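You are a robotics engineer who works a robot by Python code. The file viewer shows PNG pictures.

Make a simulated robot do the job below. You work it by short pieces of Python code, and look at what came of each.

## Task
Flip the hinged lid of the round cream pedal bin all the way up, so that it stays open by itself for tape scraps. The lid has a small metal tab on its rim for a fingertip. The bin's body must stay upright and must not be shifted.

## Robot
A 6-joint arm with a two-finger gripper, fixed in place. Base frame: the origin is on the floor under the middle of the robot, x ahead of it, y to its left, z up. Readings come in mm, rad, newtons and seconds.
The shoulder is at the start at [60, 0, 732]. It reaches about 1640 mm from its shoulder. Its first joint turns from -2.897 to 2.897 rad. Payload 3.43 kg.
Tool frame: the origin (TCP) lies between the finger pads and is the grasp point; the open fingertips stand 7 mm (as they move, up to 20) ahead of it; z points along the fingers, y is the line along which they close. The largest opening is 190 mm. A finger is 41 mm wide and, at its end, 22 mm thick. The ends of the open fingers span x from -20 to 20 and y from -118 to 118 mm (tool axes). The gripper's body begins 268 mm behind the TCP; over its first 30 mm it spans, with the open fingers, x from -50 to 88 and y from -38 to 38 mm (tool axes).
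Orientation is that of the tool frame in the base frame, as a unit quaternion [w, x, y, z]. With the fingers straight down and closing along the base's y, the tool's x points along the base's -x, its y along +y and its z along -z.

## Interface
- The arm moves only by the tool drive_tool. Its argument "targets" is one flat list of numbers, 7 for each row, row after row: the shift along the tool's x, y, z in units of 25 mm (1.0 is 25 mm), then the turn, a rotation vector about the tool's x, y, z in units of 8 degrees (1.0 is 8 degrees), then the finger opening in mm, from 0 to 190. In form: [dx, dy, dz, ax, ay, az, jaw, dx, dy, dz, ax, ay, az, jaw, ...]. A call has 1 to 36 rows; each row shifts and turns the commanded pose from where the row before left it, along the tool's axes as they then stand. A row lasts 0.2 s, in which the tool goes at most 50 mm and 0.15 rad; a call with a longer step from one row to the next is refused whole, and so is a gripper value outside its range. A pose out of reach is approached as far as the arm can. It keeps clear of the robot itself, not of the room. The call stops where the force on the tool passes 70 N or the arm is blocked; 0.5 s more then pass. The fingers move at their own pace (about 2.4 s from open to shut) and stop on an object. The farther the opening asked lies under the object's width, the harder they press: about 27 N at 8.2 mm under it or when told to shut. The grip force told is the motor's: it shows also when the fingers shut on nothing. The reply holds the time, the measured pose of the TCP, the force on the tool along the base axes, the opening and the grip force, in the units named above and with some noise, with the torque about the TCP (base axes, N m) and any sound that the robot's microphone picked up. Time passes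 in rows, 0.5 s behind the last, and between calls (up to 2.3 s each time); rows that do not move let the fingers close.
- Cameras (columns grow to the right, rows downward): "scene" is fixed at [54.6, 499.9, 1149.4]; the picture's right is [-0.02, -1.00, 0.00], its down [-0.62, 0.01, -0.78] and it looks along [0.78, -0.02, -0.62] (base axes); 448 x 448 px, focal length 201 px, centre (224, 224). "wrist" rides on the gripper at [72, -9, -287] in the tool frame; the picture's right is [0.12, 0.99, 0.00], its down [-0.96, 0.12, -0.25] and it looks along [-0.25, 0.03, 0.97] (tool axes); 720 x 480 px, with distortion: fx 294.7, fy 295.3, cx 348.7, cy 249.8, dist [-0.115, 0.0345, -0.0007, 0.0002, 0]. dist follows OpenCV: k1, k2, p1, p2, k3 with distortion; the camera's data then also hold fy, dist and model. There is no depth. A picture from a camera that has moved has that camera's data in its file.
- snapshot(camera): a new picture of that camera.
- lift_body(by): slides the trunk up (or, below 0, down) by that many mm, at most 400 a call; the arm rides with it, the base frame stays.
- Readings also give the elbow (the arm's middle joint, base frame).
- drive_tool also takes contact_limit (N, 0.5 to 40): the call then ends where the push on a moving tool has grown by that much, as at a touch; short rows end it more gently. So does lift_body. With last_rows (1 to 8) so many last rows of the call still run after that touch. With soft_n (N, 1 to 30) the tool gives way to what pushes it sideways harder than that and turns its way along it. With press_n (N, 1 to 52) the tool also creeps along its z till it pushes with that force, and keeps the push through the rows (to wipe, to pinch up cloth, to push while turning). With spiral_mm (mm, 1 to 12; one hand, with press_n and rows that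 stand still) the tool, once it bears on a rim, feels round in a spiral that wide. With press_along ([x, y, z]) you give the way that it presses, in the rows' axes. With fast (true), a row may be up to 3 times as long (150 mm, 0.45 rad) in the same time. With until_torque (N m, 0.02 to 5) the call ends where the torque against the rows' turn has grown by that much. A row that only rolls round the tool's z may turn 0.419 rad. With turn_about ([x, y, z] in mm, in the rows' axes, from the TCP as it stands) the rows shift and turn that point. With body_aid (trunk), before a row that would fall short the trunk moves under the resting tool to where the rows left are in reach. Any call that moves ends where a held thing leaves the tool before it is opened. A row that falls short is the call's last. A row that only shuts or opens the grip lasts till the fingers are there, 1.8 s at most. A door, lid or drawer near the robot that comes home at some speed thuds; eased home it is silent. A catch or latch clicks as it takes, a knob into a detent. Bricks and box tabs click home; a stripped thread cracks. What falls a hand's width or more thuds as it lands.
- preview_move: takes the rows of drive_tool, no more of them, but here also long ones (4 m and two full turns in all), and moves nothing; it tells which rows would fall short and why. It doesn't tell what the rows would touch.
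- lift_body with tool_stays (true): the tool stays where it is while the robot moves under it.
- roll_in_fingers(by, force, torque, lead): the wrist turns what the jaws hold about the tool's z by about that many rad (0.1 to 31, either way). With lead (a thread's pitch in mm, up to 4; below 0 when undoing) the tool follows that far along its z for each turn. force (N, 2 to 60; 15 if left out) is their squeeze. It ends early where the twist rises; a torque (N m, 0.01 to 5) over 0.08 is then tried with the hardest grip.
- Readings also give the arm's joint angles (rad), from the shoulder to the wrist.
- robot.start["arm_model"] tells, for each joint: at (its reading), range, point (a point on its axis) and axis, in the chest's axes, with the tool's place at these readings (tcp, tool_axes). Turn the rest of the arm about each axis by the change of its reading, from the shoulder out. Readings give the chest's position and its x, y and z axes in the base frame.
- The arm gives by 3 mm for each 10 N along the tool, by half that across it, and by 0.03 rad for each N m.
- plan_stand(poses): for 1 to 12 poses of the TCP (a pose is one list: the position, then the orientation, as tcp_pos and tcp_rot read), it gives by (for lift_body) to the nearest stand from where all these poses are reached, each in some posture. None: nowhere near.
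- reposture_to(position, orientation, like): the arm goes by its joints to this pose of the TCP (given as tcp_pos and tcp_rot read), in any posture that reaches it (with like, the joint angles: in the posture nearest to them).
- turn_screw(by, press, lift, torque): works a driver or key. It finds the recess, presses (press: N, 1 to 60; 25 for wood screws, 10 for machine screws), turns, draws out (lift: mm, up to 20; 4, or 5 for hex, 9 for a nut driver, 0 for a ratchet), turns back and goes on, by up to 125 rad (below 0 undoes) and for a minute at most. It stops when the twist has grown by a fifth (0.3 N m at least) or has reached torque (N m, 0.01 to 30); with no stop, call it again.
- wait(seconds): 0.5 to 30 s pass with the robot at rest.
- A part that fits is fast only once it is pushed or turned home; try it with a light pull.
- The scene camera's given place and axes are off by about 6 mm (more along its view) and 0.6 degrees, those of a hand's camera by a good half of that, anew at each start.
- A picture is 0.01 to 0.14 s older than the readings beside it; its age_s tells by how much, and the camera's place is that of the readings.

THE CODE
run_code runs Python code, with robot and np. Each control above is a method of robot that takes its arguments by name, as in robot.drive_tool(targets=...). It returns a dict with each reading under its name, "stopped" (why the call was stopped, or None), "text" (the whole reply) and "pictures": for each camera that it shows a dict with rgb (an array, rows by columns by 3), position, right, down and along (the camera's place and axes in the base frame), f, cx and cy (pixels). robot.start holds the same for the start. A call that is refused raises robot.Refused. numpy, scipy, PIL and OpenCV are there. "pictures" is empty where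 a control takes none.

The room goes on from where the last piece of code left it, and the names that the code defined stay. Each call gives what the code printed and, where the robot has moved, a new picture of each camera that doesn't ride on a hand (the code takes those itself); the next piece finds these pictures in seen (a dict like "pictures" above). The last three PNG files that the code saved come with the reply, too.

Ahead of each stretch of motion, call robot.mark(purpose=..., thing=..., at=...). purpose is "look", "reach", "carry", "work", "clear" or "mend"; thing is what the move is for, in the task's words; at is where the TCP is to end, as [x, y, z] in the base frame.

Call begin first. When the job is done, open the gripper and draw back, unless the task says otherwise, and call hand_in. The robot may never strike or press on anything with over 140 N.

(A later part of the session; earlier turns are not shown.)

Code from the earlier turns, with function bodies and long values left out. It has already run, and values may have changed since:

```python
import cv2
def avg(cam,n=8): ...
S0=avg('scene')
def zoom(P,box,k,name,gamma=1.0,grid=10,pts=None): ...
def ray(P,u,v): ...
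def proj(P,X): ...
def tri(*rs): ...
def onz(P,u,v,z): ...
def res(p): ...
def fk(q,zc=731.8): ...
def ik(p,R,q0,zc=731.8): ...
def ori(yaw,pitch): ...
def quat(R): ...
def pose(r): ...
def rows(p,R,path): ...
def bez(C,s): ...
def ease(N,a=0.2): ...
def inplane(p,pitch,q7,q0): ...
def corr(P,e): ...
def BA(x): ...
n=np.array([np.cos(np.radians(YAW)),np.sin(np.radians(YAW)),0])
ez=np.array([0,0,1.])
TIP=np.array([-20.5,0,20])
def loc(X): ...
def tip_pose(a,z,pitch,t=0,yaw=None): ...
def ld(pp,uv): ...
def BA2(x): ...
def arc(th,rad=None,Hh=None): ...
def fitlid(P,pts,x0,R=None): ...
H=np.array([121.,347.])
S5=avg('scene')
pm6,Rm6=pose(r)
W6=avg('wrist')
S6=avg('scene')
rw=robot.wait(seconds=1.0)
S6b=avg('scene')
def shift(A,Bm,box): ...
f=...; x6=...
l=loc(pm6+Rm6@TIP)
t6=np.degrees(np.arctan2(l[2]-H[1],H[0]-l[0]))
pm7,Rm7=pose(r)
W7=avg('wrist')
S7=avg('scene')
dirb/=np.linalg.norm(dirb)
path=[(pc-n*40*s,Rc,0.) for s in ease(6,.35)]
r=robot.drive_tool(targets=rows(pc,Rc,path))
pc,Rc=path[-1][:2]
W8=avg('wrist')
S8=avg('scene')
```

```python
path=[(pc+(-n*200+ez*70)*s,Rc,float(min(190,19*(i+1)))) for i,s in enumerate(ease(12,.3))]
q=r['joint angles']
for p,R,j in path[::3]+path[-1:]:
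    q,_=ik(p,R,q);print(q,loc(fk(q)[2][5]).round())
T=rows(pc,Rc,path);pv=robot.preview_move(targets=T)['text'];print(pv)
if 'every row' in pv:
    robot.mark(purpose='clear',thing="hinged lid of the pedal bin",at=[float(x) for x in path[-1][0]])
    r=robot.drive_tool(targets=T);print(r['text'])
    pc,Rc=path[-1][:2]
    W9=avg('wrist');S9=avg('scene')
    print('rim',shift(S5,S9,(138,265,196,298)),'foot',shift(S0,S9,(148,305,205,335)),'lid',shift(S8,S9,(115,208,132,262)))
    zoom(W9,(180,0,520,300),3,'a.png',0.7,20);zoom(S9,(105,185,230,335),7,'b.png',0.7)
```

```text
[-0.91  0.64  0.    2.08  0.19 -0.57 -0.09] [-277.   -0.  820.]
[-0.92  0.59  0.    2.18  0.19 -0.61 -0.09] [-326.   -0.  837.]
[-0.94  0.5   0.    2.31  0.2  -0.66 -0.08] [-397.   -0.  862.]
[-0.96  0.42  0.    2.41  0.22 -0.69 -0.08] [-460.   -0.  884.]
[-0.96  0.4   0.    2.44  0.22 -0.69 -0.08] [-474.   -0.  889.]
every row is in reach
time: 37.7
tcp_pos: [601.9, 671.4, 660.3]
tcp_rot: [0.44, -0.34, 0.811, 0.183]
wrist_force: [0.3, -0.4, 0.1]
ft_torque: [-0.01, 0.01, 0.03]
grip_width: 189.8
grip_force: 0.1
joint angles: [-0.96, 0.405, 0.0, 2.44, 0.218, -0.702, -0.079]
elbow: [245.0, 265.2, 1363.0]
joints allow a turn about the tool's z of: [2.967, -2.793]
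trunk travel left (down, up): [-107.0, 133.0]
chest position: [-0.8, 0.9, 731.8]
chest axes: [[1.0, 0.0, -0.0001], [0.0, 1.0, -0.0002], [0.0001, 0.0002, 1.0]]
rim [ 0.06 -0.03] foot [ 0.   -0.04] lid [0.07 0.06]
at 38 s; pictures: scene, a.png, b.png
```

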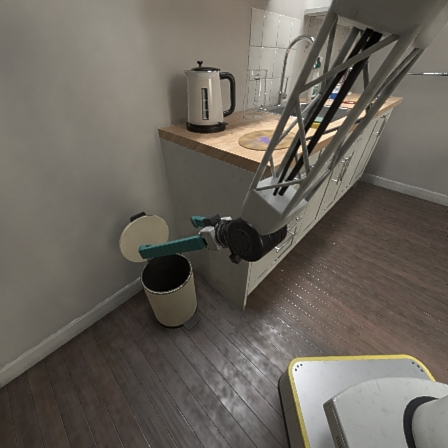

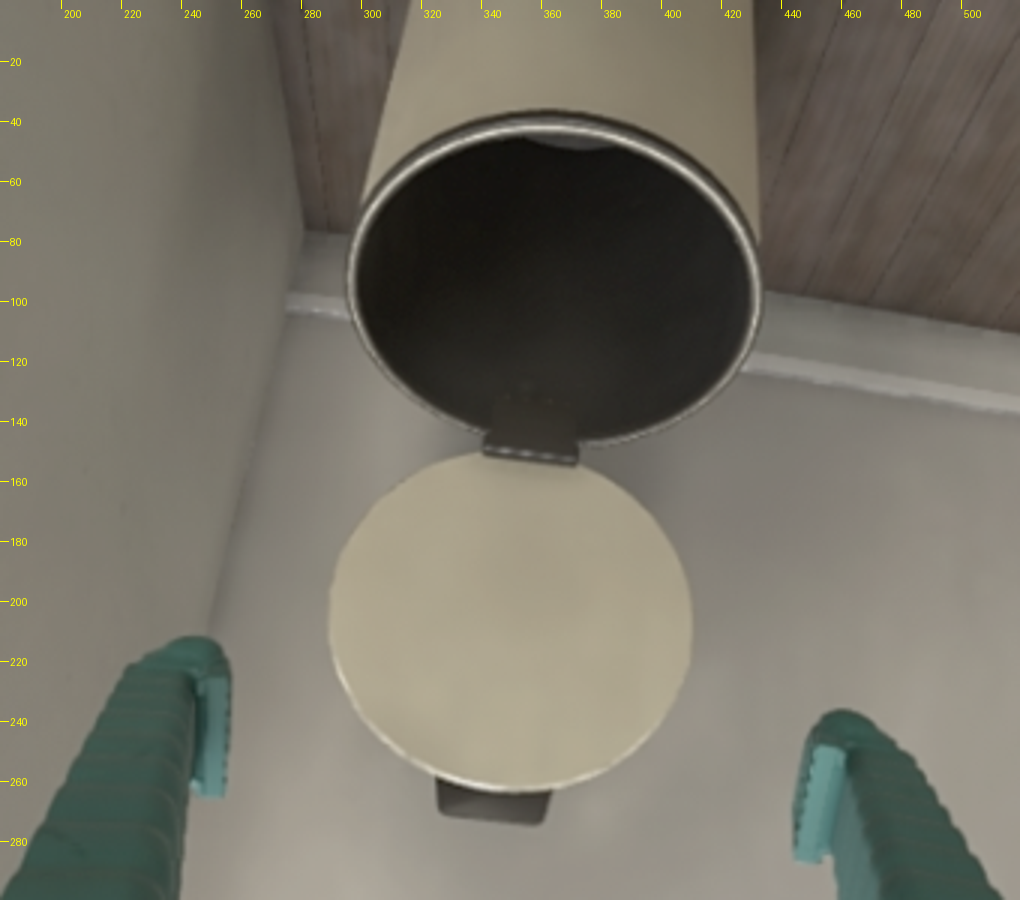

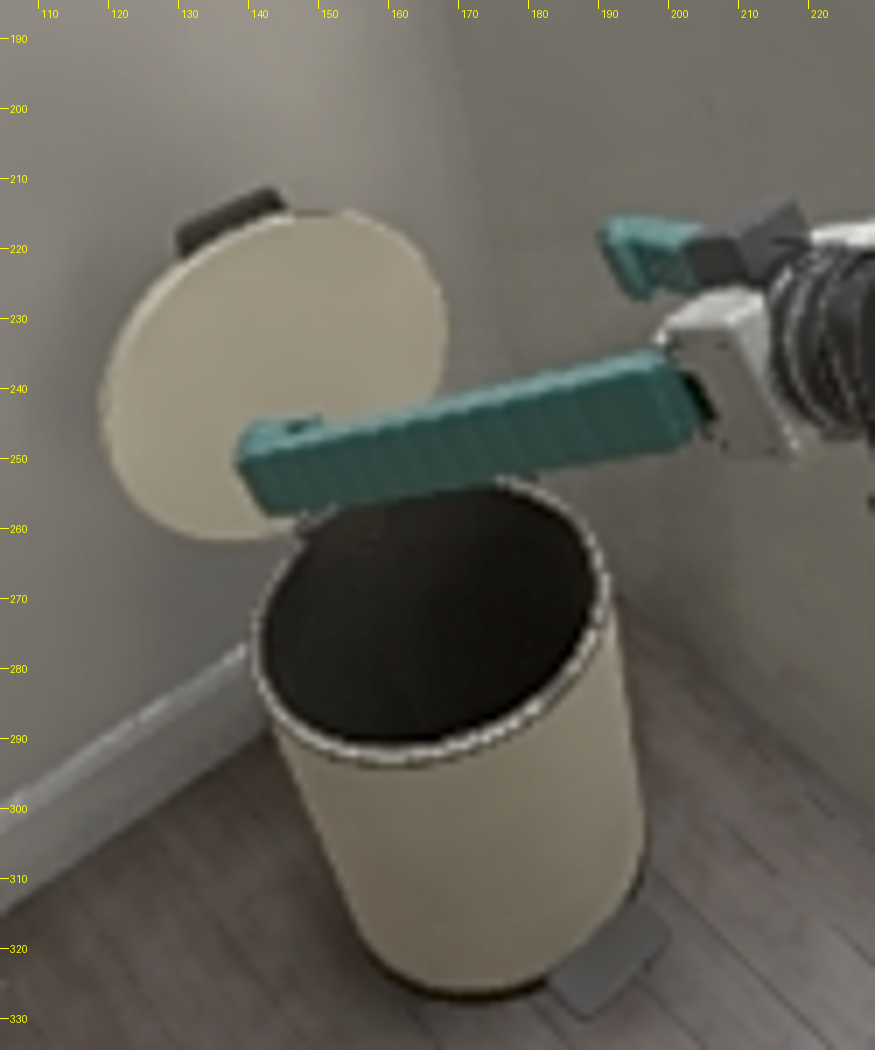

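Request:
hand_in()

```text
Handed in.
```

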